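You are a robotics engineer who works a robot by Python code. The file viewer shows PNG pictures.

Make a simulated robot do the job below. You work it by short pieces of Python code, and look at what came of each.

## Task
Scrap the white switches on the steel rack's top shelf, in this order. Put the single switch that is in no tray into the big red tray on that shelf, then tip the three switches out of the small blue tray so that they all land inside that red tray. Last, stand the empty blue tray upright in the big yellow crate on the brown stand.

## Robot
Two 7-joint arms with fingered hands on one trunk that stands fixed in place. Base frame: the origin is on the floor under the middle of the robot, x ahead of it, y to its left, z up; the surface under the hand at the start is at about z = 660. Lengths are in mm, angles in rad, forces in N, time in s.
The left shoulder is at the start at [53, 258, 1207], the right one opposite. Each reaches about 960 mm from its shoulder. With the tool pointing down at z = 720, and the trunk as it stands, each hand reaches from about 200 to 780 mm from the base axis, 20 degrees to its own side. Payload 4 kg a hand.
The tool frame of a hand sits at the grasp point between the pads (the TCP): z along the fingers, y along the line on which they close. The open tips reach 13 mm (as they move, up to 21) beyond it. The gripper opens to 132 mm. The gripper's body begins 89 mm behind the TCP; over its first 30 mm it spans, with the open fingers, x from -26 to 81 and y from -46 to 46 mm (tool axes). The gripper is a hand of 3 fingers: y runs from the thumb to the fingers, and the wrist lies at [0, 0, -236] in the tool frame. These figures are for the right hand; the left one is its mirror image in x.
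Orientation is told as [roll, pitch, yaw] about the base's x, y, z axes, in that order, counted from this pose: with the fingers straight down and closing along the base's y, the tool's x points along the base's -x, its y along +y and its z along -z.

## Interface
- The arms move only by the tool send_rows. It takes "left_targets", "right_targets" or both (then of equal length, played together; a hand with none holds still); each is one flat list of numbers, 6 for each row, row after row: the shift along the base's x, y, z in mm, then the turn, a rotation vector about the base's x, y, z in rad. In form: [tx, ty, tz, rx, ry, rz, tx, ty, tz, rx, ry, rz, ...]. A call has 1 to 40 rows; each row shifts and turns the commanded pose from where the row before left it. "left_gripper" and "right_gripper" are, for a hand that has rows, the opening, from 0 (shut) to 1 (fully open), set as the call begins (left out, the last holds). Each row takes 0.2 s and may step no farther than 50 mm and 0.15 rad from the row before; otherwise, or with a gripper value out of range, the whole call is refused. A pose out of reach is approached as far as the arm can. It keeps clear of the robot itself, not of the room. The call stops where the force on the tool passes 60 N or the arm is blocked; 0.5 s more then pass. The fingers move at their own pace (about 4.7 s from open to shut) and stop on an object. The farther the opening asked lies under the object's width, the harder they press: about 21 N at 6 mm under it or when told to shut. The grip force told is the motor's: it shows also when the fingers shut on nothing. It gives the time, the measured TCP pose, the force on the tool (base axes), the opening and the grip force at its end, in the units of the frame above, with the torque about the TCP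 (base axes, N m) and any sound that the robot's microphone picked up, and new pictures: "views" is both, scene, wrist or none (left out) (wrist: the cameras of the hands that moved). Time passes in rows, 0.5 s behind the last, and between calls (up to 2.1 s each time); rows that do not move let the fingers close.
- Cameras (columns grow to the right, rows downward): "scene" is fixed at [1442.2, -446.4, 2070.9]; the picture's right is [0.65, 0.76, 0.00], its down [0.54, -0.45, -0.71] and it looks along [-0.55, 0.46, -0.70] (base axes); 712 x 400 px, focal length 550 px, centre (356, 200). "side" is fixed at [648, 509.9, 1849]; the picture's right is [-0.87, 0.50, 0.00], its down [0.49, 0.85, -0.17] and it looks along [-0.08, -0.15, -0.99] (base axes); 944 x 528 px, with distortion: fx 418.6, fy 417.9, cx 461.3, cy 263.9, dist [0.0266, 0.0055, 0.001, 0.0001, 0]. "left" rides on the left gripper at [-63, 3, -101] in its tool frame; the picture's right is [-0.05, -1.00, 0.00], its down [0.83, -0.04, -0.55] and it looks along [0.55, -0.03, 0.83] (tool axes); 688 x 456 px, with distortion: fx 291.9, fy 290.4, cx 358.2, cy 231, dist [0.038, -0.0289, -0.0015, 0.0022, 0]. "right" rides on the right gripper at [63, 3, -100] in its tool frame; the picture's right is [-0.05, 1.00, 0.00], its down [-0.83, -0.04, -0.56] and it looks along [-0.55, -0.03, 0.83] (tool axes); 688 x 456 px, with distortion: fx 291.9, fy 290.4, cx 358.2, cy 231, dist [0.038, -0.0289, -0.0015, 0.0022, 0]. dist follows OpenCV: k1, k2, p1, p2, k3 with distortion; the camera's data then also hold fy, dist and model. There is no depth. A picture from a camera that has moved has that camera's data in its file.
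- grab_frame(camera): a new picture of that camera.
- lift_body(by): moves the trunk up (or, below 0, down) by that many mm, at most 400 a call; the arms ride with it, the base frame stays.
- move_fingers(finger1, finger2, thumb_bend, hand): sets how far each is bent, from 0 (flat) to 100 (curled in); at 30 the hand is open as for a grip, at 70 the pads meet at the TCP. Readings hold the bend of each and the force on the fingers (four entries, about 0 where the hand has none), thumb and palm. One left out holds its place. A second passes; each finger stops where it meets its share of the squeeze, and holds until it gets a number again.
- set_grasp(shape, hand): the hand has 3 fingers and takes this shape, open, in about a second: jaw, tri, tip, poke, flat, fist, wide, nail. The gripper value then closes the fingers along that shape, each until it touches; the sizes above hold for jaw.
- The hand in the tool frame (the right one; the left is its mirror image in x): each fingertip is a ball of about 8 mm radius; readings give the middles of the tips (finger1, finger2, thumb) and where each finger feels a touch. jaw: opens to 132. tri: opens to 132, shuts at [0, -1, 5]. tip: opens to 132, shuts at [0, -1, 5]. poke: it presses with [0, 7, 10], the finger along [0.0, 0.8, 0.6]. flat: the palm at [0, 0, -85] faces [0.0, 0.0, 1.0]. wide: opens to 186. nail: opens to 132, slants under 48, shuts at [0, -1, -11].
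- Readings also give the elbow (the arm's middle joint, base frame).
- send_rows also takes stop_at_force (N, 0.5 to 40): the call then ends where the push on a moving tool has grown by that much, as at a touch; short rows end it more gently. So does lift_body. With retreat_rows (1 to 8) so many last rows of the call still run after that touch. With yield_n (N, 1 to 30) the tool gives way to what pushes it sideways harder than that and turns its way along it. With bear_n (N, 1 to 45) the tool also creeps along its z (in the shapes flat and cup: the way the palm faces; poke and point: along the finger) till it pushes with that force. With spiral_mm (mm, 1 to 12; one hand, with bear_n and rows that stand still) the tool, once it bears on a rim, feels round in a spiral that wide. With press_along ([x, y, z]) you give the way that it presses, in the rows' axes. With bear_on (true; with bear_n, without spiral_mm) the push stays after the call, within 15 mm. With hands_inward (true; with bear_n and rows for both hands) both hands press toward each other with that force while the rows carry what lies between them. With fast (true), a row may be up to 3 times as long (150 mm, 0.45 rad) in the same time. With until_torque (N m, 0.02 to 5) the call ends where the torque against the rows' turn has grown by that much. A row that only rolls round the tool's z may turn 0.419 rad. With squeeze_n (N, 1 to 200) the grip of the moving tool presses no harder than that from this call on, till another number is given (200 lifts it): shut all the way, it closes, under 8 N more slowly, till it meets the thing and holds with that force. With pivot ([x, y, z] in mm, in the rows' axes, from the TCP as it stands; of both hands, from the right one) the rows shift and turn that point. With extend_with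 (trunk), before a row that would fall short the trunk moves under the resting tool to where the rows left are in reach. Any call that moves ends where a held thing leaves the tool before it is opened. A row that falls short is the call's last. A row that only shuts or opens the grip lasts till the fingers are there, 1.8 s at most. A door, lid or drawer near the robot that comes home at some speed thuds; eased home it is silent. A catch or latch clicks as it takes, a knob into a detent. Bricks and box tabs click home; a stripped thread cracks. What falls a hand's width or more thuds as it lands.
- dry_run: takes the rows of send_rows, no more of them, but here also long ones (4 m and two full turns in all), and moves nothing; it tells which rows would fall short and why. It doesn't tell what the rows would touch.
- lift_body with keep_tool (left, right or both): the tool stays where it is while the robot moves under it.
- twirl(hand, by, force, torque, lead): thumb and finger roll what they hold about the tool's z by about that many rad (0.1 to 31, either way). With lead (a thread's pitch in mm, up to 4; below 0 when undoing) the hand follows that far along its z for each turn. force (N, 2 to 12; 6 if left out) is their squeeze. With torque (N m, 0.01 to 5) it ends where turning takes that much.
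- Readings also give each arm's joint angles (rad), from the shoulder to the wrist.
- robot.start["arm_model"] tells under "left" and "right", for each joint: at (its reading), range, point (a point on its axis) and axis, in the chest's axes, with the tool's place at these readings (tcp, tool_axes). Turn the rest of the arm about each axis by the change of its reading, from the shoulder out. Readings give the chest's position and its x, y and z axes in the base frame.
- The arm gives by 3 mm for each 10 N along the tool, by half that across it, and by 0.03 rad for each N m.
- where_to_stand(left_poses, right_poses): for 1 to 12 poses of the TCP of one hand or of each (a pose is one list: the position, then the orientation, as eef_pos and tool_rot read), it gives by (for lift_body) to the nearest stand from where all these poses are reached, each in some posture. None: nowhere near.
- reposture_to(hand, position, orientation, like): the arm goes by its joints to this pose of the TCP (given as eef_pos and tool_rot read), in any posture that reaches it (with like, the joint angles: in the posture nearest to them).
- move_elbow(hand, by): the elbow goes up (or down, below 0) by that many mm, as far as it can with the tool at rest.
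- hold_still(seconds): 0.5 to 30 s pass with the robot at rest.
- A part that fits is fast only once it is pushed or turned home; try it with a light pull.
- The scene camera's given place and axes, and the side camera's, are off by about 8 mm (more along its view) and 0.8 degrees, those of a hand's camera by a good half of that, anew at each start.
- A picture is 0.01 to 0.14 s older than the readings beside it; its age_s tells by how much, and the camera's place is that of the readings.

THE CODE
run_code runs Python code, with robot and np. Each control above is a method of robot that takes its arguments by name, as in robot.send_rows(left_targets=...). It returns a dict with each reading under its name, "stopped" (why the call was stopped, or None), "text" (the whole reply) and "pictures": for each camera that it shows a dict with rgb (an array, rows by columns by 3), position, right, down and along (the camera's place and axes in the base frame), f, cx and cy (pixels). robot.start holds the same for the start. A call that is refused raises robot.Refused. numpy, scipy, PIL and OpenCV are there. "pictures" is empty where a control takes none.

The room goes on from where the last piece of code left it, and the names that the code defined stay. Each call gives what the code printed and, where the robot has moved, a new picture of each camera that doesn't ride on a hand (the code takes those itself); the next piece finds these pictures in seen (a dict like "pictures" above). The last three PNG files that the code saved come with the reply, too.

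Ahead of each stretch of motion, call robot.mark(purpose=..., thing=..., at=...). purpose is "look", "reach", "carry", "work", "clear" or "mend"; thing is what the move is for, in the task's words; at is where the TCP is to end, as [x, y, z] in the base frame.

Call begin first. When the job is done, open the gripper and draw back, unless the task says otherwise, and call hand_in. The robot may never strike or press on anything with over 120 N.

Request:
begin()

```text
The code runs in /workdir/runs/start0.
clock: 0.0
left_eef_pos: [407.0, 451.7, 1124.3]
left_tool_rot: [-0.002, 0.001, 0.0]
left_ft_force: [-0.5, -0.5, -0.2]
left_wrist_torque: [-0.04, -0.02, 0.03]
left_opening: 131.9
left_grasp_force: 0.1
left_shape: jaw
left_bend: [30.0, 30.0, 30.0]
left_finger forces: [0.1, 0.0, 0.1, 0.1, 0.1, 0.0]
left_fingertips: [[-12.2, 74.0, 4.9], [12.0, 74.1, 5.1], [-0.3, -75.6, 3.9]]
left_joint angles: [0.93, 1.503, -0.361, 1.864, -1.487, 2.005, -1.222]
left_elbow: [98.1, 598.6, 1204.6]
right_eef_pos: [614.9, 24.5, 1100.5]
right_tool_rot: [-0.001, 0.003, -0.002]
right_ft_force: [0.3, 0.2, 0.2]
right_wrist_torque: [-0.02, -0.02, -0.02]
right_opening: 132.1
right_grasp_force: 0.0
right_shape: jaw
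right_bend: [30.0, 30.0, 30.0]
right_finger forces: [0.1, 0.0, 0.1, 0.0, 0.0, 0.0]
right_fingertips: [[12.2, 74.0, 5.0], [-12.2, 74.2, 5.0], [0.2, -75.3, 3.8]]
right_joint angles: [1.595, 0.079, -1.075, 1.344, 1.339, -2.014, -0.386]
right_elbow: [389.7, -260.5, 1186.0]
trunk travel left (down, up): [-239.0, 223.0]
chest position: [17.6, 2.7, 1210.8]
chest axes: [[0.9913, -0.0007, -0.1319], [0.0004, 1.0, -0.0022], [0.1319, 0.0021, 0.9913]]
at 0 s; pictures: scene, side
```

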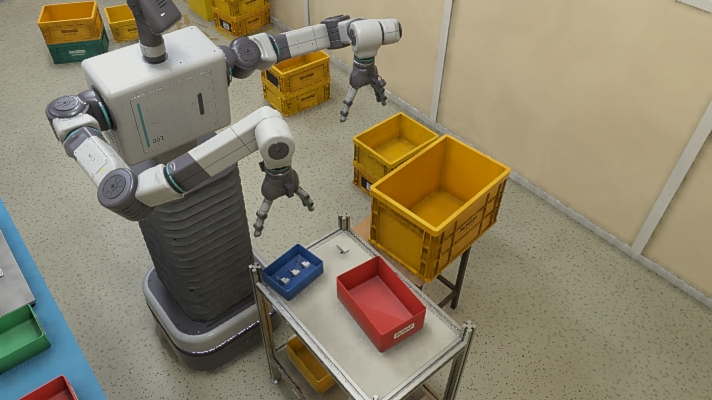

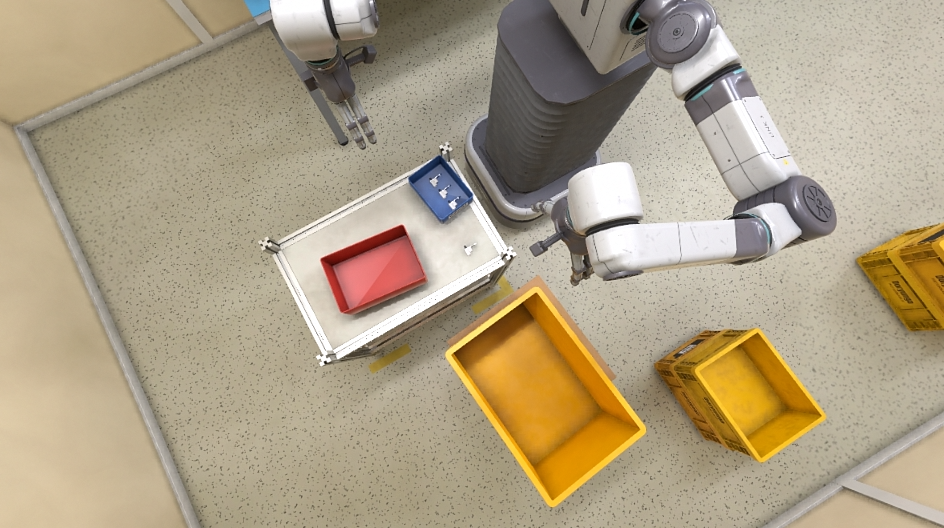

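```python
import cv2, json
from PIL import Image
print(robot.start.keys())
P={}
for c in ['scene','side','left','right']:
    r=robot.grab_frame(camera=c)
    p=r['pictures'][c]
    P[c]=p
    print(c,{k:(v if k!='rgb' else v.shape) for k,v in p.items()})
    Image.fromarray(p['rgb']).save(f'{c}0.png')
print(robot.start['arm_model'])
print(robot.start['text'])
```

```text
dict_keys(['stopped', 'text', 'clock', 'left_eef_pos', 'left_tool_rot', 'left_ft_force', 'left_wrist_torque', 'left_opening', 'left_grasp_force', 'left_shape', 'left_bend', 'left_finger forces', 'left_fingertips', 'left_joint angles', 'left_elbow', 'right_eef_pos', 'right_tool_rot', 'right_ft_force', 'right_wrist_torque', 'right_opening', 'right_grasp_force', 'right_shape', 'right_bend', 'right_finger forces', 'right_fingertips', 'right_joint angles', 'right_elbow', 'trunk travel left (down, up)', 'chest position', 'chest axes', 'pictures', 'arm_model'])
scene {'position': array([1442.2, -446.4, 2070.9]), 'right': array([0.645 , 0.7642, 0.    ]), 'down': array([ 0.5353, -0.4518, -0.7137]), 'along': array([-0.5453,  0.4603, -0.7005]), 'f': 549.5, 'cx': 356.0, 'cy': 200.0, 'age_s': 0.04, 'rgb': (400, 712, 3)}
side {'position': array([ 648. ,  509.9, 1849. ]), 'right': array([-0.8662,  0.4998,  0.    ]), 'down': array([ 0.4926,  0.8538, -0.1687]), 'along': array([-0.0843, -0.1461, -0.9857]), 'f': 418.6, 'cx': 461.3, 'cy': 263.9, 'fy': 417.9, 'dist': array([0.0266, 0.0055, 0.001 , 0.0001, 0.    ]), 'model': 'radial', 'age_s': 0.032, 'rgb': (528, 944, 3)}
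left {'position': array([ 470.8,  455.9, 1223.5]), 'right': array([ 5.110e-02, -9.987e-01, -6.000e-04]), 'down': array([-0.8301, -0.0428,  0.556 ]), 'along': array([-0.5554, -0.028 , -0.8311]), 'f': 291.9, 'cx': 358.2, 'cy': 231.0, 'fy': 290.4, 'dist': array([ 0.038 , -0.0289, -0.0015,  0.0022,  0.    ]), 'model': 'radial', 'age_s': 0.038, 'rgb': (456, 688, 3)}
right {'position': array([ 552. ,   27.4, 1200.9]), 'right': array([ 0.0523,  0.9986, -0.0016]), 'down': array([ 0.8312, -0.0426,  0.5543]), 'along': array([ 0.5535, -0.0303, -0.8323]), 'f': 291.9, 'cx': 358.2, 'cy': 231.0, 'fy': 290.4, 'dist': array([ 0.038 , -0.0289, -0.0015,  0.0022,  0.    ]), 'model': 'radial', 'age_s': 0.025, 'rgb': (456, 688, 3)}
{'left': {'at': [0.93044, 1.50273, -0.36128, 1.86349, -1.48685, 2.00486, -1.22191], 'range': [[-1.15192, 2.96706], [-0.40143, 2.56563], [-2.56563, 2.56563], [0.03491, 2.51327], [-2.86234, 2.86234], [-2.00713, 2.00713], [-3.00197, 3.00197]], 'point': [[35.3, 182.0, 0.9], [35.3, 255.6, 1.0], [40.8, 357.2, -2.9], [80.2, 593.7, 5.1], [183.4, 586.4, 72.1], [361.0, 446.2, 203.2], [368.4, 446.4, 148.7]], 'axis': [[0.0003, -1.0, -0.0021], [0.5945, -0.0016, 0.8041], [-0.0544, -0.9978, 0.0383], [0.5403, -0.0616, -0.8392], [-0.7883, 0.3119, -0.5304], [0.3387, 0.9396, 0.0491], [-0.1345, -0.0033, 0.9909]], 'slides': [False, False, False, False, False, False, False], 'tcp': [392.7, 447.0, -31.0], 'tool_axes': [[-0.9909, 0.0004, -0.1345], [0.0, 1.0, 0.0033], [0.1345, 0.0033, -0.9909]]}, 'right': {'at': [1.59575, 0.07906, -1.07477, 1.34373, 1.33884, -2.01463, -0.38537], 'range': [[-1.15192, 2.96706], [-0.40143, 2.56563], [-2.56563, 2.56563], [0.03491, 2.51327], [-2.86234, 2.86234], [-2.00713, 2.00713], [-3.00197, 3.00197]], 'point': [[35.4, -187.3, 0.1], [35.4, -260.8, -0.1], [136.9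, -268.8, 2.8], [375.6, -259.9, 24.7], [439.0, -169.0, 78.6], [569.3, 18.1, 206.6], [576.7, 18.3, 152.1]], 'axis': [[0.0003, -1.0, -0.0021], [0.0287, 0.0022, -0.9996], [0.9965, -0.0787, 0.0284], [-0.0626, -0.4763, 0.877], [0.2785, 0.8355, 0.4737], [0.9183, -0.3761, 0.1235], [0.1345, 0.003, -0.9909]], 'slides': [False, False, False, False, False, False, False], 'tcp': [601.1, 18.8, -27.6], 'tool_axes': [[-0.9909, 0.0001, -0.1345], [-0.0003, 1.0, 0.003], [0.1345, 0.003, -0.9909]]}}
clock: 0.0
left_eef_pos: [407.0, 451.7, 1124.3]
left_tool_rot: [-0.002, 0.001, 0.0]
left_ft_force: [-0.5, -0.5, -0.2]
left_wrist_torque: [-0.04, -0.02, 0.03]
left_opening: 131.9
left_grasp_force: 0.1
left_shape: jaw
left_bend: [30.0, 30.0, 30.0]
left_finger forces: [0.1, 0.0, 0.1, 0.1, 0.1, 0.0]
left_fingertips: [[-12.2, 74.0, 4.9], [12.0, 74.1, 5.1], [-0.3, -75.6, 3.9]]
left_joint angles: [0.93, 1.503, -0.361, 1.864, -1.487, 2.005, -1.222]
left_elbow: [98.1, 598.6, 1204.6]
right_eef_pos: [614.9, 24.5, 1100.5]
right_tool_rot: [-0.001, 0.003, -0.002]
right_ft_force: [0.3, 0.2, 0.2]
right_wrist_torque: [-0.02, -0.02, -0.02]
right_opening: 132.1
right_grasp_force: 0.0
right_shape: jaw
right_bend: [30.0, 30.0, 30.0]
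right_finger forces: [0.1, 0.0, 0.1, 0.0, 0.0, 0.0]
right_fingertips: [[12.2, 74.0, 5.0], [-12.2, 74.2, 5.0], [0.2, -75.3, 3.8]]
right_joint angles: [1.595, 0.079, -1.075, 1.344, 1.339, -2.014, -0.386]
right_elbow: [389.7, -260.5, 1186.0]
trunk travel left (down, up): [-239.0, 223.0]
chest position: [17.6, 2.7, 1210.8]
chest axes: [[0.9913, -0.0007, -0.1319], [0.0004, 1.0, -0.0022], [0.1319, 0.0021, 0.9913]]
at 0 s; pictures: side0.png, left0.png, right0.png
```

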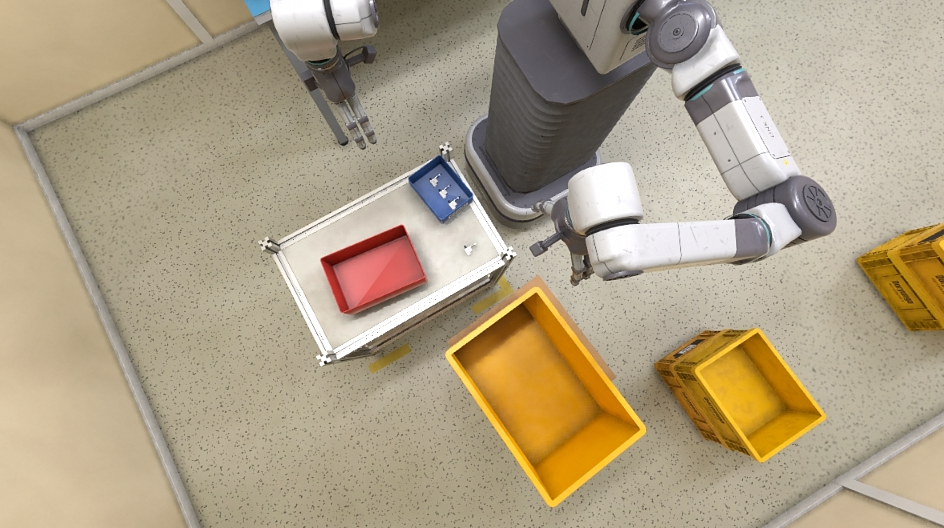

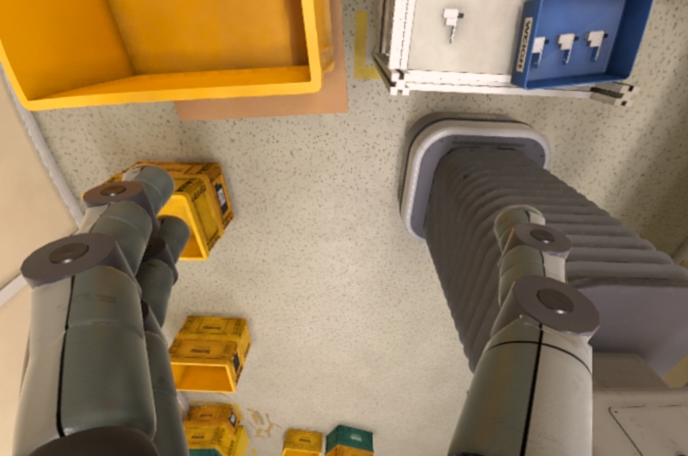

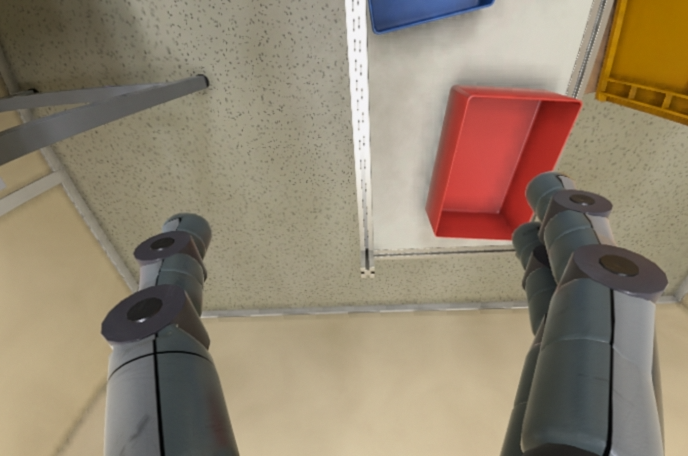

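```python
def crop(p,x0,y0,x1,y1,s,name,grid=True):
    im=p['rgb'] if isinstance(p,dict) else p
    c=cv2.resize(im[y0:y1,x0:x1],None,fx=s,fy=s,interpolation=cv2.INTER_CUBIC)
    c=c.copy()
    if grid:
        st=10 if s>=6 else 20
        for x in range((x0//st+1)*st,x1,st):
            X=int((x-x0+0.5)*s); cv2.line(c,(X,0),(X,8),(0,255,0),1); cv2.putText(c,str(x),(X-12,20),0,0.38,(0,160,0),1)
        for y in range((y0//st+1)*st,y1,st):
            Y=int((y-y0+0.5)*s); cv2.line(c,(0,Y),(8,Y),(0,255,0),1); cv2.putText(c,str(y),(10,Y+4),0,0.38,(0,160,0),1)
    Image.fromarray(c).save(name)
crop(P['side'],390,135,530,275,7,'a.png')
crop(P['scene'],240,205,380,315,8,'b.png')
crop(P['left'],370,0,670,120,4,'c.png')
```

```text
at 0 s; pictures: a.png, b.png, c.png
```

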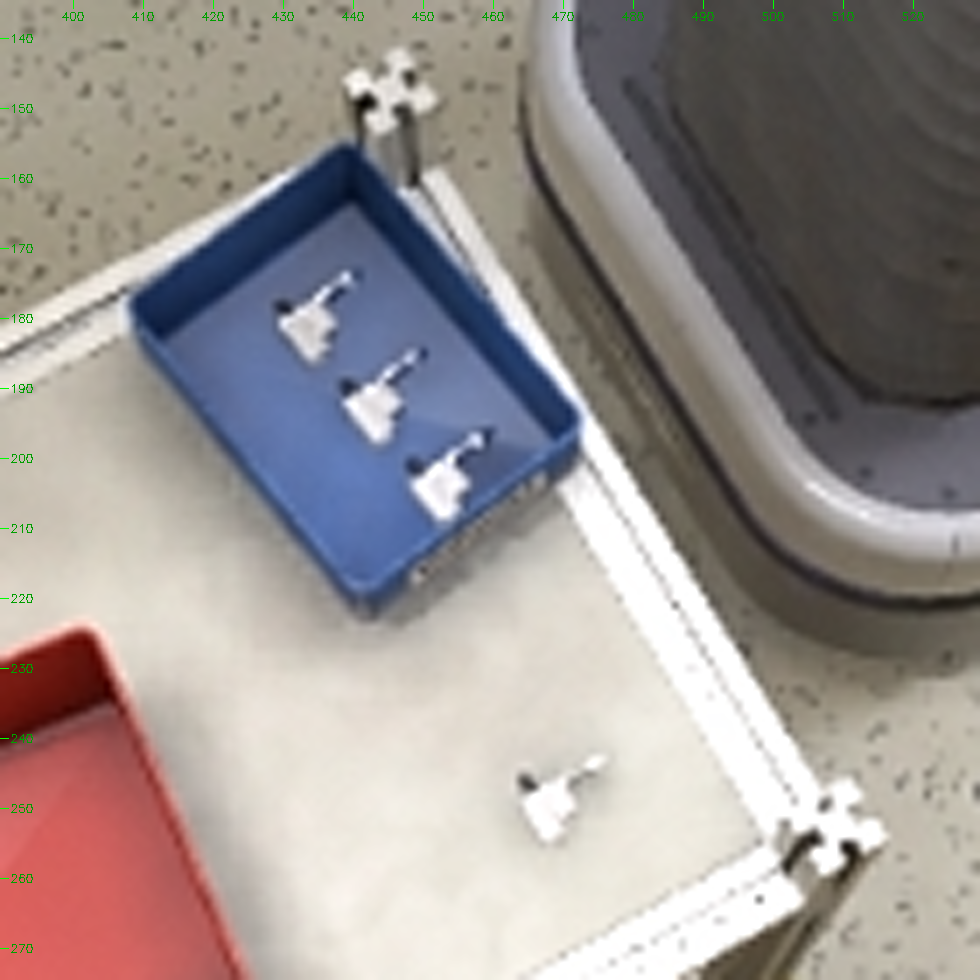

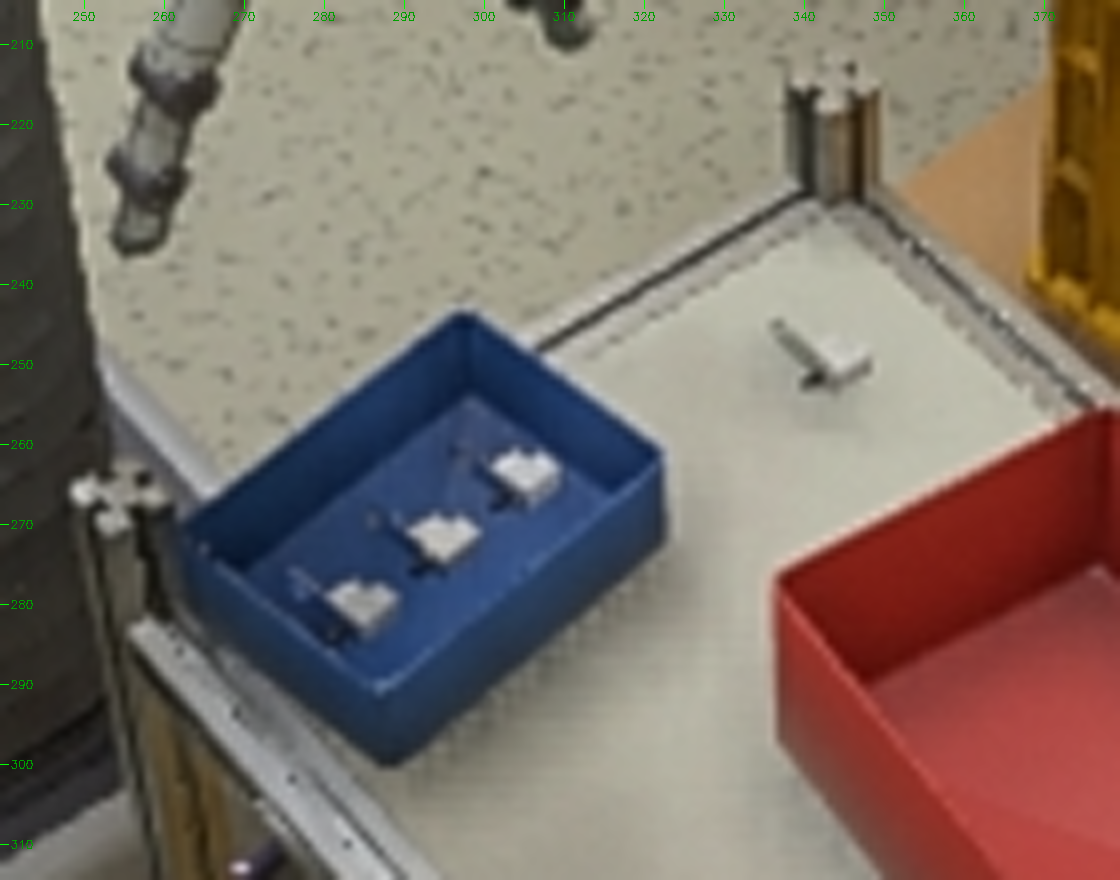

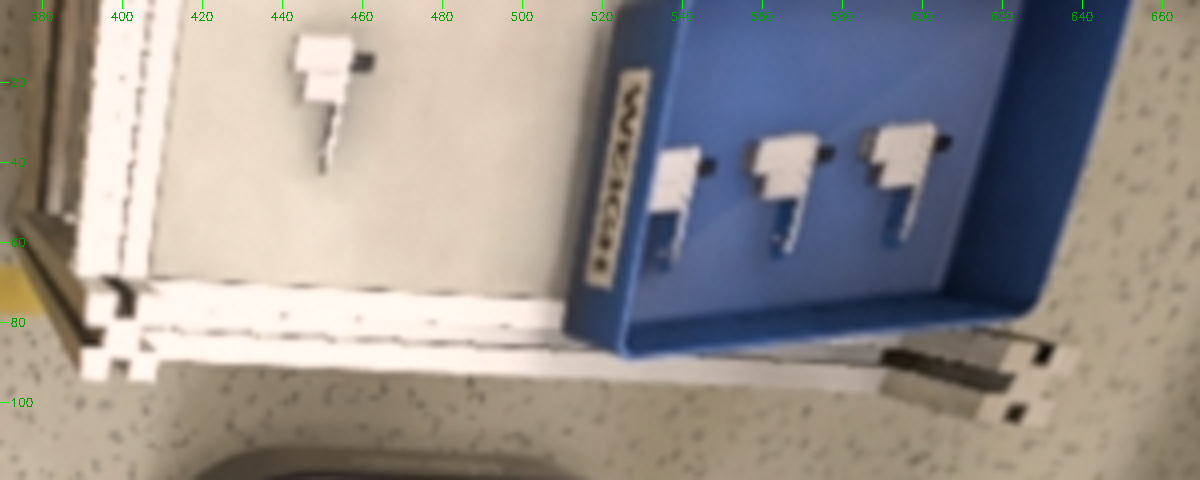

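```python
crop(P['side'],250,205,440,375,6,'a.png')
crop(P['scene'],325,245,485,365,7,'b.png')
crop(P['right'],340,0,688,290,3,'c.png')
```

```text
at 0 s; pictures: a.png, b.png, c.png
```

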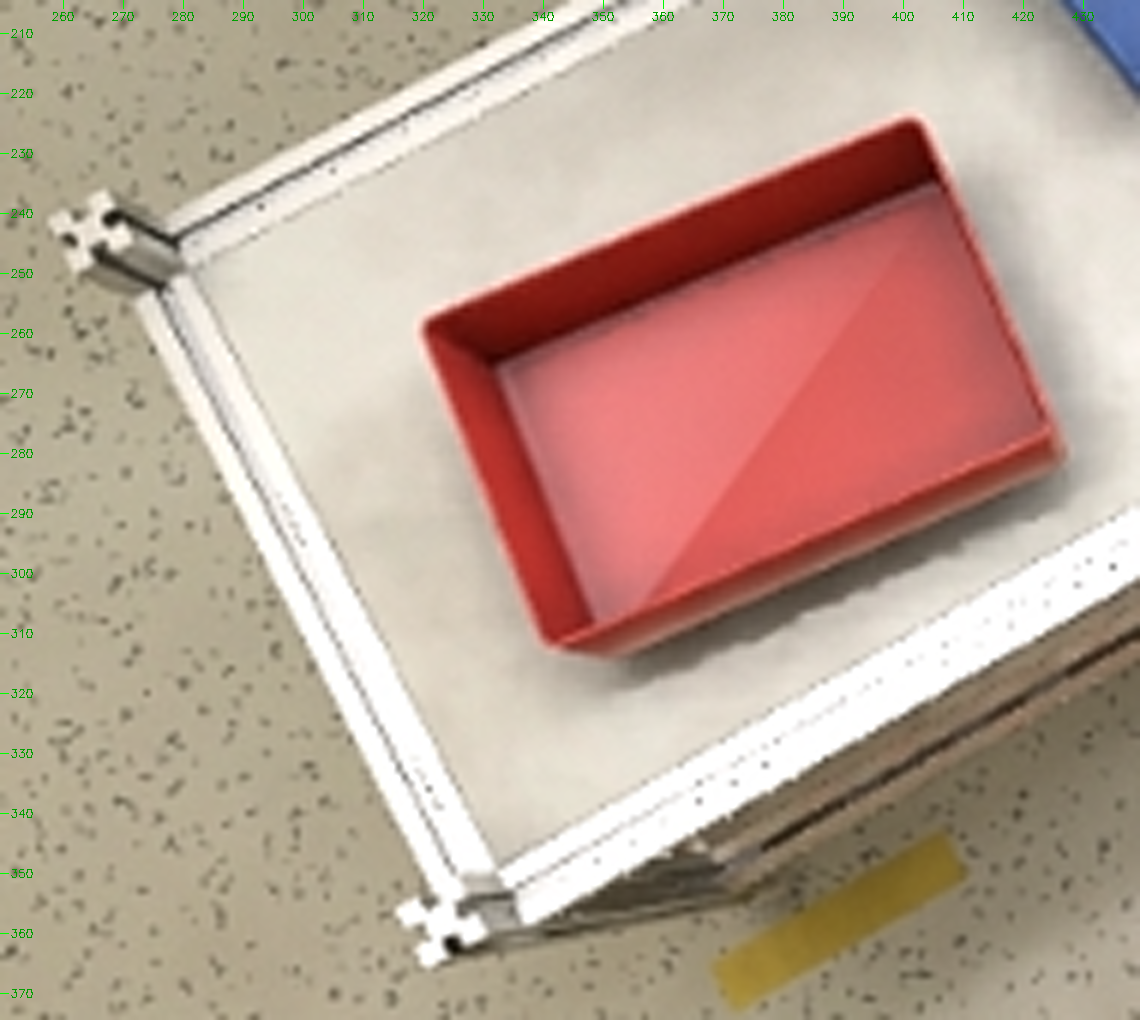

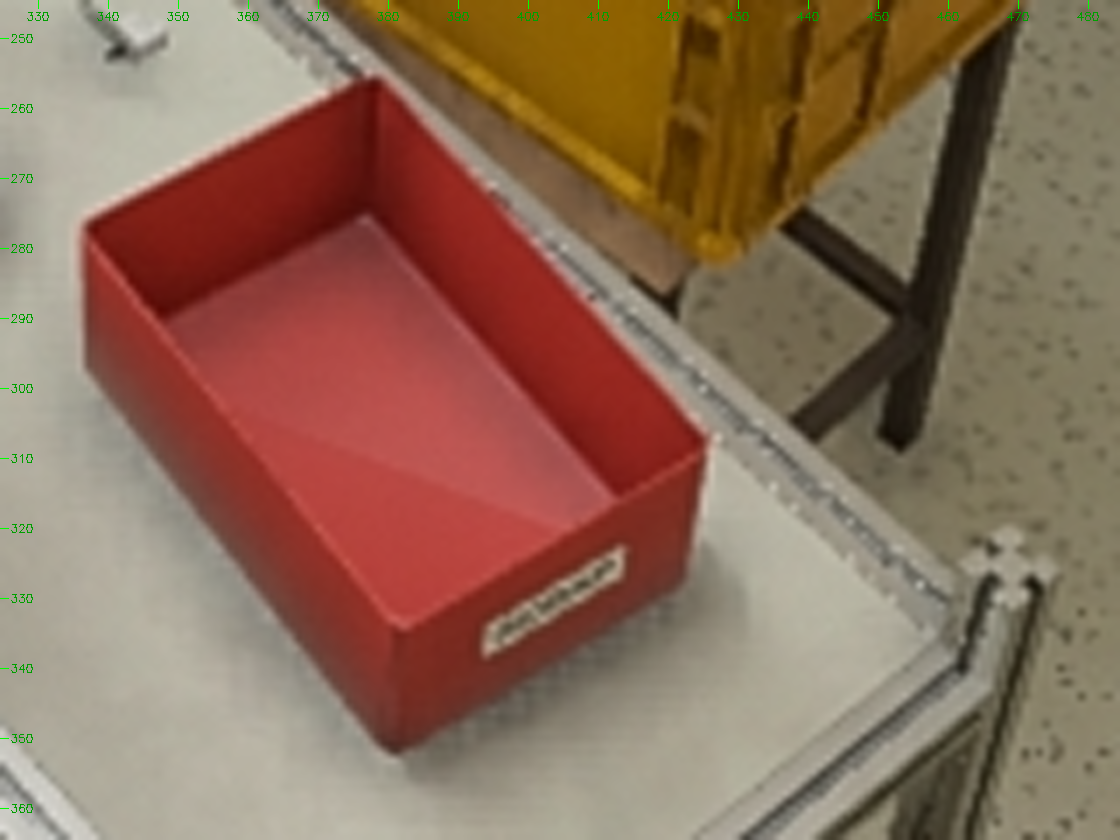

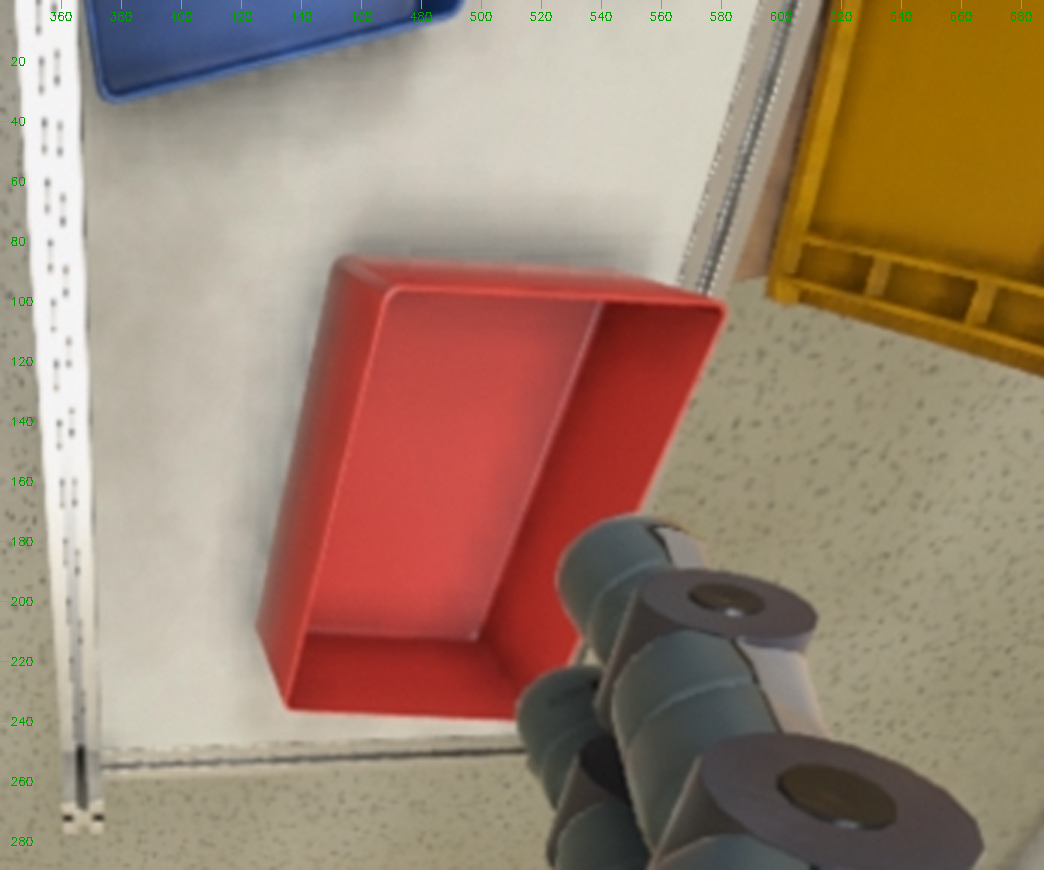

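```python
crop(P['side'],430,265,660,520,4,'a.png')
crop(P['scene'],340,120,520,320,5,'b.png')
crop(P['left'],0,0,380,140,3,'c.png')
```

```text
at 0 s; pictures: a.png, b.png, c.png
```

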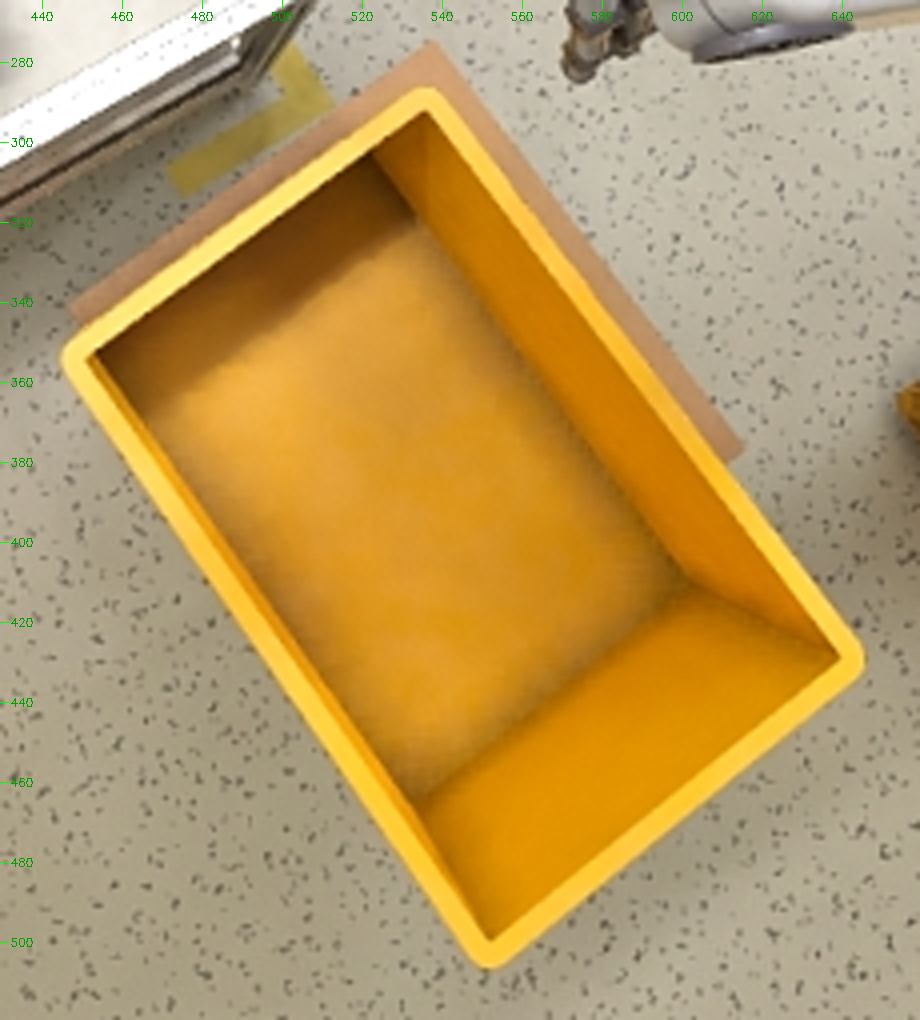

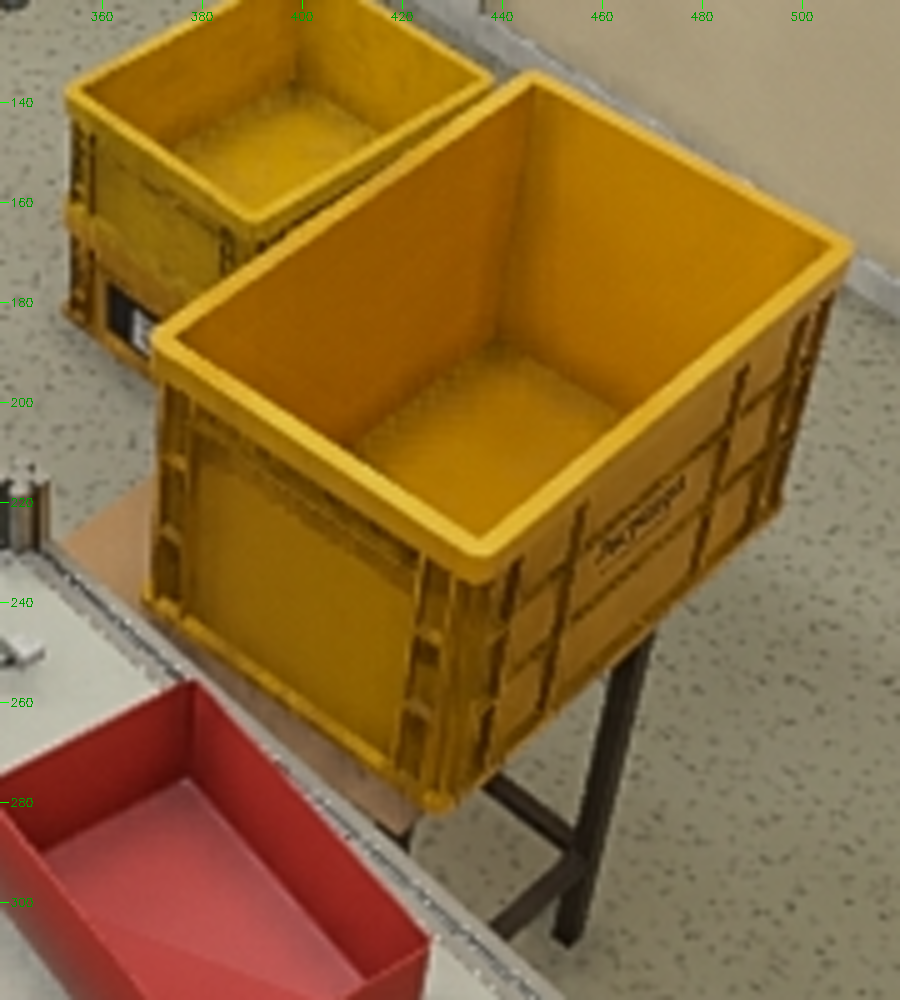

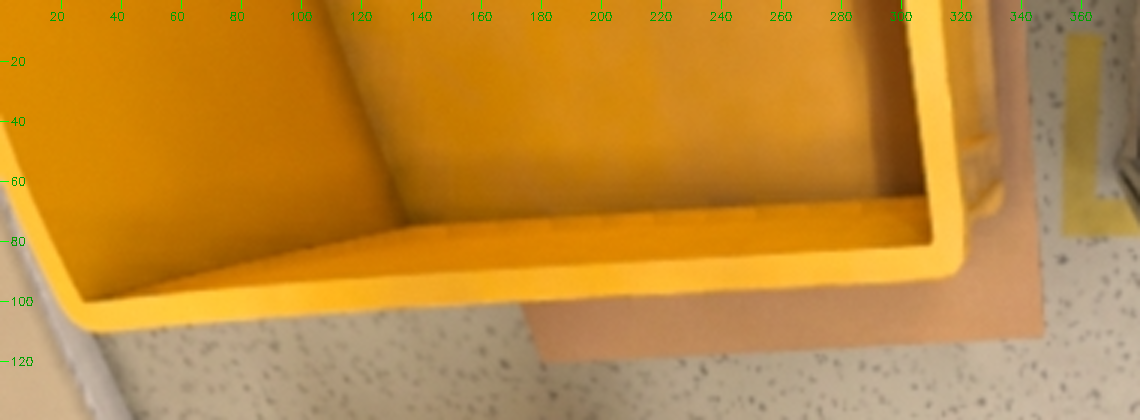

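```python
from scipy.spatial.transform import Rotation as Rot
from scipy.optimize import least_squares
np.set_printoptions(precision=2,suppress=True,linewidth=160)
def cam(p,d=None):
    R=np.array([p['right'],p['down'],p['along']],float)
    U,_,Vt=np.linalg.svd(R); R=U@Vt
    t=np.array(p['position'],float)
    if d is not None:
        t=t+R.T@d[:3]; R=Rot.from_rotvec(d[3:]).as_matrix()@R
    K=np.array([[p['f'],0,p['cx']],[0,p.get('fy',p['f']),p['cy']],[0,0,1.]])
    return dict(R=R,t=t,K=K,D=np.array(p.get('dist',np.zeros(5)),float))
def proj(c,X):
    X=np.atleast_2d(np.array(X,float)); Y=(X-c['t'])@c['R'].T
    return cv2.projectPoints(Y.reshape(-1,1,3),np.zeros(3),np.zeros(3),c['K'],c['D'])[0].reshape(-1,2)
def ray(c,uv):
    n=cv2.undistortPoints(np.array(uv,float).reshape(1,1,2),c['K'],c['D']).ravel()
    d=c['R'].T@np.array([n[0],n[1],1]); return d/np.linalg.norm(d)
def onz(c,uv,z):
    d=ray(c,uv); return c['t']+d*(z-c['t'][2])/d[2]
def tri(l):
    A=np.zeros((3,3));b=np.zeros(3)
    for c,uv in l:
        d=ray(c,uv);M=np.eye(3)-np.outer(d,d);A+=M;b+=M@c['t']
    return np.linalg.solve(A,b)
obs={
'pA':dict(side=(445.5,147.4),scene=(254.5,266.6),left=(627,95)),
'pB':dict(side=(508.8,252.8),scene=(343.5,215),left=(399.5,87)),
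'pC':dict(side=(264.8,242.8),right=(367.2,271.8)),
'pD':dict(side=(323,358.2),scene=(468.8,325.5)),
'b1':dict(side=(438.8,154.9),scene=(262.3,270.8),left=(627.8,78.3)),
'b2':dict(side=(472.6,194.8),scene=(297.6,243.5),left=(525,89)),
'b3':dict(side=(440.9,219.8),scene=(322.4,261.4)),
'b4':dict(side=(407.6,178.1),scene=(287,291),right=(374.5,32.8)),
'r1':dict(side=(402,223.7),scene=(336.2,276.8),right=(469.5,95.5)),
'r2':dict(side=(425,275.8),scene=(378.2,255.1),right=(581.5,101.2)),
'r3':dict(side=(340.8,312.5),scene=(425.8,307.6)),
'r4':dict(side=(319.5,258.2),scene=(381.2,334.5),right=(435.2,235.8)),
'c1':dict(side=(536.3,292),scene=(374.5,187.5),left=(310.2,80.5)),
'c2':dict(side=(639.5,428.8),scene=(446.5,136.3),left=(27.5,99.8)),
'c3':dict(side=(552,499.8),scene=(505.9,168.7)),
'c4':dict(side=(451,354),scene=(435.1,227.5)),
'cb2':dict(side=(602.5,410.3),scene=(438.9,187.9),left=(136.2,74.8)),
'btn':dict(side=(464.6,246.4),scene=(341.1,251.9),left=(460.3,15)),
'btn1':dict(side=(430.1,178.4),scene=(282,283.7),left=(605,35.3)),
'btn2':dict(side=(439.2,189.9),scene=(292.4,275.6),left=(576,37.8)),
'btn3':dict(side=(448.8,201.1),scene=(302.3,267.3),left=(546.5,41)),
'st1':dict(side=(537.8,274.5),left=(347.8,112)),
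'st2':dict(side=(616,376.8),left=(180.5,120.5)),
}
names=['scene','side','left','right']
def BA(obs,P,names,extra=None):
    keys=list(obs)
    X0=np.array([tri([(cam(P[c]),uv) for c,uv in obs[k].items()]) for k in keys])
    def res(v):
        d=v[:6*len(names)].reshape(-1,6); X=v[6*len(names):].reshape(-1,3)
        C={n:cam(P[n],d[i]) for i,n in enumerate(names)}
        r=[]
        for i,n in enumerate(names):
            s=1 if n in('scene','side') else .55
            r+=list(d[i,:3]/(np.array([5,5,8])*s))+list(d[i,3:]/(0.008*s))
        for k,x in zip(keys,X):
            for n,uv in obs[k].items(): r+=list((proj(C[n],x)[0]-uv)/0.7)
        for n,x,uv in (extra or []): r+=list((proj(C[n],x)[0]-uv)/1.0)
        return np.array(r)
    s=least_squares(res,np.r_[np.zeros(6*len(names)),X0.ravel()],loss='soft_l1',x_scale='jac')
    d=s.x[:6*len(names)].reshape(-1,6); X=dict(zip(keys,s.x[6*len(names):].reshape(-1,3)))
    return d,X,{n:cam(P[n],d[i]) for i,n in enumerate(names)}
d,X,C=BA(obs,P,names)
print(d[:,:3],np.degrees(d[:,3:]))
for k in X: print(k,X[k],{n:np.round(proj(C[n],X[k])[0]-uv,1).tolist() for n,uv in obs[k].items()})
R0=np.diag([-1.,1,-1])
def Rtool(rpy): return Rot.from_euler('xyz',rpy).as_matrix()@R0
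S=robot.start
ims={n:P[n]['rgb'] for n in names}
out=[]
for n in ['scene','side']:
    row=[]
    for h in ['left','right']:
        tips=np.array(S[h+'_eef_pos'])+np.array(S[h+'_fingertips'])@Rtool(S[h+'_tool_rot']).T
        uv=proj(C[n],tips); print(n,h,uv.tolist())
        m=uv.mean(0).astype(int); x0,y0=m-50
        c=cv2.resize(ims[n][y0:y0+100,x0:x0+100],None,fx=6,fy=6,interpolation=cv2.INTER_CUBIC).copy()
        for u in uv: cv2.circle(c,tuple(((u-[x0,y0]+.5)*6).astype(int).tolist()),3,(255,0,0),-1)
        print(x0,y0)
        row.append(c)
    out.append(np.hstack(row))
Image.fromarray(np.vstack(out)).save('a.png')
```

```text
[[ 0.78 -0.78 -0.79]
 [ 2.38  0.19 -6.32]
 [ 1.81 -0.98  0.44]
 [ 0.79 -0.4  -0.23]] [[-0.37 -0.3   0.85]
 [-0.07 -0.38  0.1 ]
 [-0.03 -0.18 -0.09]
 [-0.05  0.01 -0.14]]
pA [411.95  25.2  715.76] {'side': [-0.7, 0.1], 'scene': [0.5, 0.2], 'left': [0.0, 0.5]}
pB [407.31 384.92 712.74] {'side': [1.3, -0.4], 'scene': [-0.2, 0.1], 'left': [-0.0, -0.5]}
pC [982.26  24.35 716.38] {'side': [0.0, 0.0], 'right': [-0.0, 0.0]}
pD [983.96 383.46 718.43] {'side': [-0.0, 0.0], 'scene': [-0.0, -0.0]}
b1 [436.32  34.87 712.38] {'side': [0.4, -0.2], 'scene': [-0.3, -0.1], 'left': [-0.1, -0.4]}
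b2 [412.45 187.4  710.62] {'side': [0.2, -0.1], 'scene': [-0.1, -0.0], 'left': [-0.0, -0.2]}
b3 [526.86 205.8  711.24] {'side': [0.2, -0.5], 'scene': [0.7, 0.2]}
b4 [550.01  50.48 711.09] {'side': [-0.2, -0.3], 'scene': [-0.1, 0.3], 'right': [0.3, -0.1]}
r1 [629.28 177.13 757.96] {'side': [0.1, 0.1], 'scene': [-0.4, 0.1], 'right': [0.1, 0.1]}
r2 [645.62 332.12 758.31] {'side': [-0.3, 0.2], 'scene': [-0.1, -0.1], 'right': [-0.0, -0.1]}
r3 [880.1  307.5  760.18] {'side': [0.0, -0.1], 'scene': [0.1, 0.0]}
r4 [863.82 151.81 758.02] {'side': [0.1, 0.1], 'scene': [0.2, -0.3], 'right': [-0.4, 0.0]}
c1 [416.18 515.82 773.32] {'side': [-0.2, 0.3], 'scene': [-0.3, -0.1], 'left': [0.0, 0.1]}
c2 [373.84 924.81 772.82] {'side': [-0.0, -0.1], 'scene': [0.0, 0.3], 'left': [-0.1, 0.1]}
c3 [643.83 951.84 776.16] {'side': [0.1, -0.2], 'scene': [0.3, -0.0]}
c4 [685.07 541.73 775.3 ] {'side': [-0.0, 0.1], 'scene': [-0.1, -0.0]}
cb2 [374.36 928.57 502.67] {'side': [-0.0, 0.3], 'scene': [0.1, -0.4], 'left': [0.3, -0.0]}
btn [502.78 299.54 666.79] {'side': [0.2, 0.2], 'scene': [0.3, 0.1], 'left': [0.2, 0.1]}
btn1 [489.74  69.69 671.58] {'side': [-0.2, 0.1], 'scene': [-0.1, -0.1], 'left': [-0.0, 0.1]}
btn2 [483.52 113.81 671.08] {'side': [-0.1, 0.0], 'scene': [-0.1, -0.1], 'left': [-0.0, -0.0]}
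btn3 [476.52 158.28 671.34] {'side': [-0.2, 0.2], 'scene': [0.0, -0.0], 'left': [0.0, 0.1]}
st1 [318.69 469.11 484.34] {'side': [-0.0, -0.0], 'left': [-0.0, 0.0]}
st2 [277.28 870.43 484.06] {'side': [-0.1, 0.0], 'left': [-0.0, 0.1]}
scene left [[381.51680872707925, 103.23637290884544], [376.29920825868123, 99.76594434229467], [340.73620512548774, 119.17943694307696]]
316 57
scene right [[303.40059415988986, 203.30738742722437], [309.16633410352676, 208.5980603054622], [255.51099374810582, 233.0551008577467]]
239 164
side left [[573.3309247487842, 277.9691687987235], [584.8374512620529, 271.3312653932104], [534.8609993472369, 204.35405618264247]]
514 201
side right [[371.4203898712502, 137.04506959589168], [360.24624378014465, 142.9657009166367], [330.17373313293393, 77.69288416064873]]
303 69
at 0 s; pictures: a.png
```

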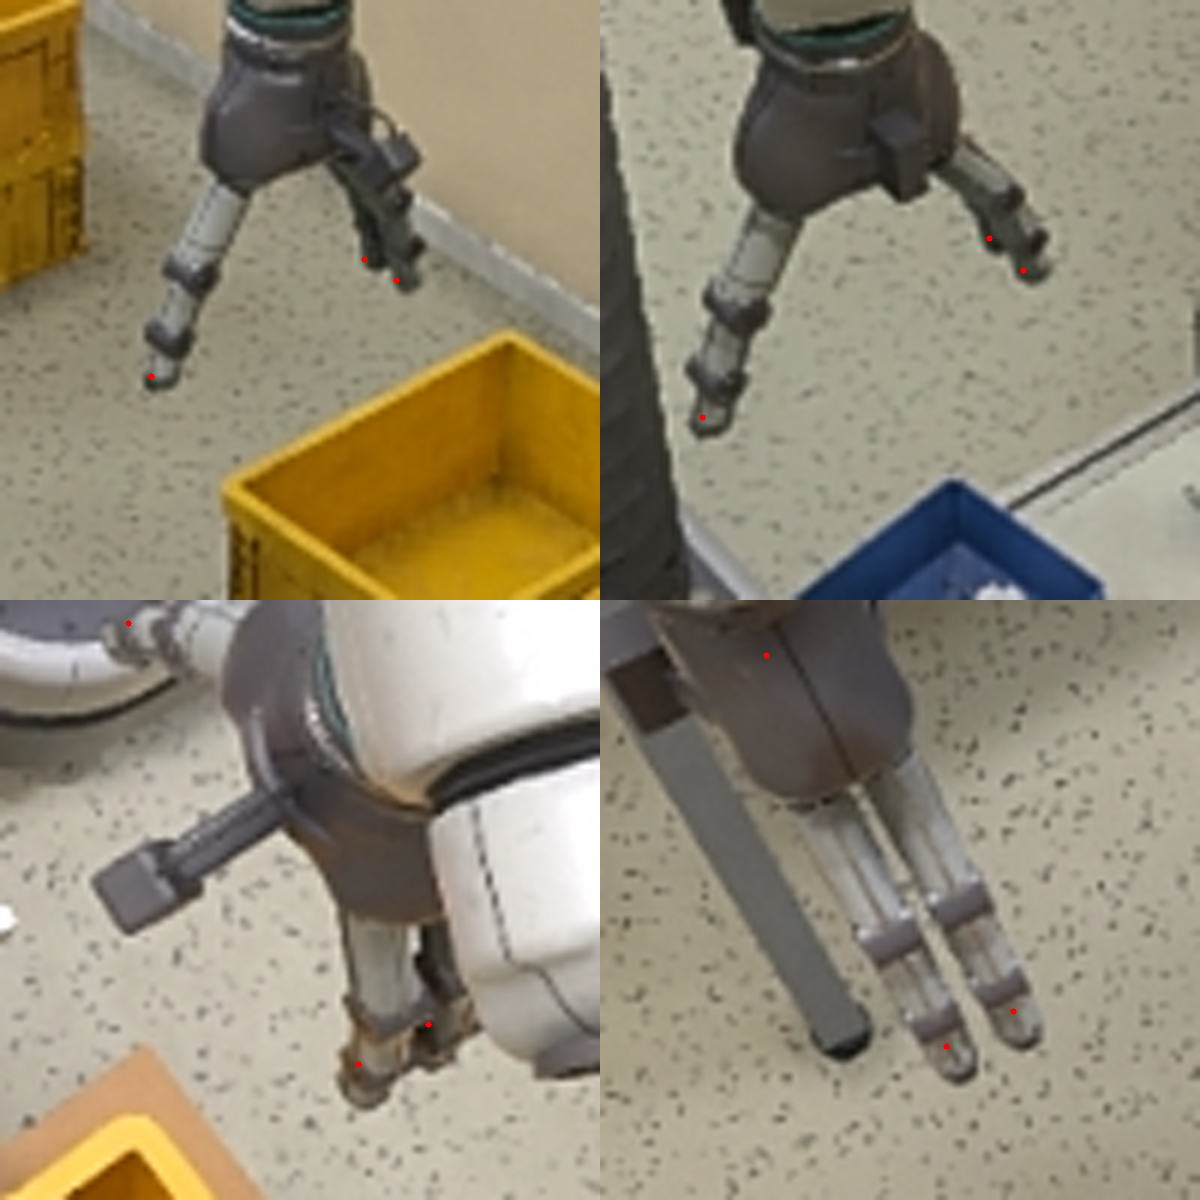

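```python
def tipsW(S,h): return np.array(S[h+'_eef_pos'])+np.array(S[h+'_fingertips'])@Rtool(S[h+'_tool_rot']).T
tl,tr=tipsW(S,'left'),tipsW(S,'right')
extra=[('scene',tl[2],(342.2,119.0)),('scene',tl[0],(383.2,102.7)),('scene',tr[2],(256.7,233.3)),('scene',tr[1],(310.5,207.8)),
('side',tl[0],(574.3,281)),('side',tl[2],(534.3,207.2)),('side',tr[0],(372.5,139.5)),('side',tr[1],(361.5,145.2))]
d,X,C=BA(obs,P,names,extra)
print(d[:,:3],np.degrees(d[:,3:]))
for k in X: print(k,X[k])
for n,x,uv in extra: print(n,proj(C[n],x)[0]-uv)
# finger joints in tool frame
def totool(c,S,h):
    R=Rtool(S[h+'_tool_rot']);p=np.array(S[h+'_eef_pos'])
    return dict(R=c['R']@R,t=R.T@(c['t']-p),K=c['K'],D=c['D'])
CL=totool(C['left'],S,'left');CR=totool(C['right'],S,'right')
def onx(c,uv,x):
    dd=ray(c,uv); return c['t']+dd*(x-c['t'][0])/dd[0]
print('R thumb',onx(CR,(162,243),10),onx(CR,(145,308),11)); print('R f1',onx(CR,(583,199),22),onx(CR,(619,265),23))
print('L thumb',onx(CL,(542,235),-10),onx(CL,(555,300),-11)); print('L f1',onx(CL,(113,190),-22),onx(CL,(69,253),-23))
im=cv2.resize(P['left']['rgb'],None,fx=2,fy=2,interpolation=cv2.INTER_CUBIC).copy()
sph=np.random.randn(400,3);sph/=np.linalg.norm(sph,axis=1)[:,None]
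for t in S['left_fingertips']:
    uv=proj(CL,np.array(t)+8*sph); h=cv2.convexHull(((uv+.5)*2).astype(np.int32)); cv2.polylines(im,[h],True,(255,0,0),1)
Image.fromarray(im).save('a.png')
crop(P['left'],430,0,480,50,16,'b.png')
crop(P['side'],520,0,860,300,3,'c.png')
```

```text
[[ 0.37 -1.02 -0.05]
 [ 1.79 -3.7  -6.16]
 [ 5.14  0.13  0.37]
 [-1.38 -0.33 -0.94]] [[-0.34 -0.18  0.86]
 [-0.11 -0.34  0.21]
 [ 0.04 -0.37 -0.07]
 [-0.03  0.14 -0.05]]
pA [411.74  20.73 717.99]
pB [406.27 380.1  714.  ]
pC [981.48  20.74 717.7 ]
pD [982.31 379.49 719.94]
b1 [436.06  30.45 714.58]
b2 [411.85 182.74 712.39]
b3 [526.11 201.26 713.03]
b4 [549.63  46.7  713.55]
r1 [628.57 173.05 760.06]
r2 [644.79 327.5  759.94]
r3 [878.74 303.48 761.74]
r4 [862.66 148.03 759.63]
c1 [414.93 511.05 774.29]
c2 [371.67 919.77 772.71]
c3 [641.41 947.32 775.98]
c4 [683.47 537.2  776.21]
cb2 [371.87 923.3  502.18]
btn [501.83 294.9  668.31]
btn1 [489.32  65.28 673.72]
btn2 [483.01 109.33 673.11]
btn3 [475.91 153.74 673.23]
st1 [316.62 463.55 482.21]
st2 [274.72 865.22 482.99]
scene [-0.16 -0.06]
scene [-0.36  0.28]
scene [ 0.11 -0.45]
scene [-0.03  0.6 ]
side [-0.32 -0.29]
side [ 1.29 -0.26]
side [-0.23 -0.24]
side [-0.41 -0.04]
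R thumb [ 10.   -66.8  -22.25] [ 11.   -53.91 -51.61]
R f1 [ 22.    62.01 -26.57] [ 23.    50.82 -55.62]
L thumb [-10.   -66.88 -16.38] [-11.   -53.17 -47.54]
L f1 [-22.    68.18 -20.63] [-23.    56.39 -51.08]
at 0 s; pictures: a.png, b.png, c.png
```

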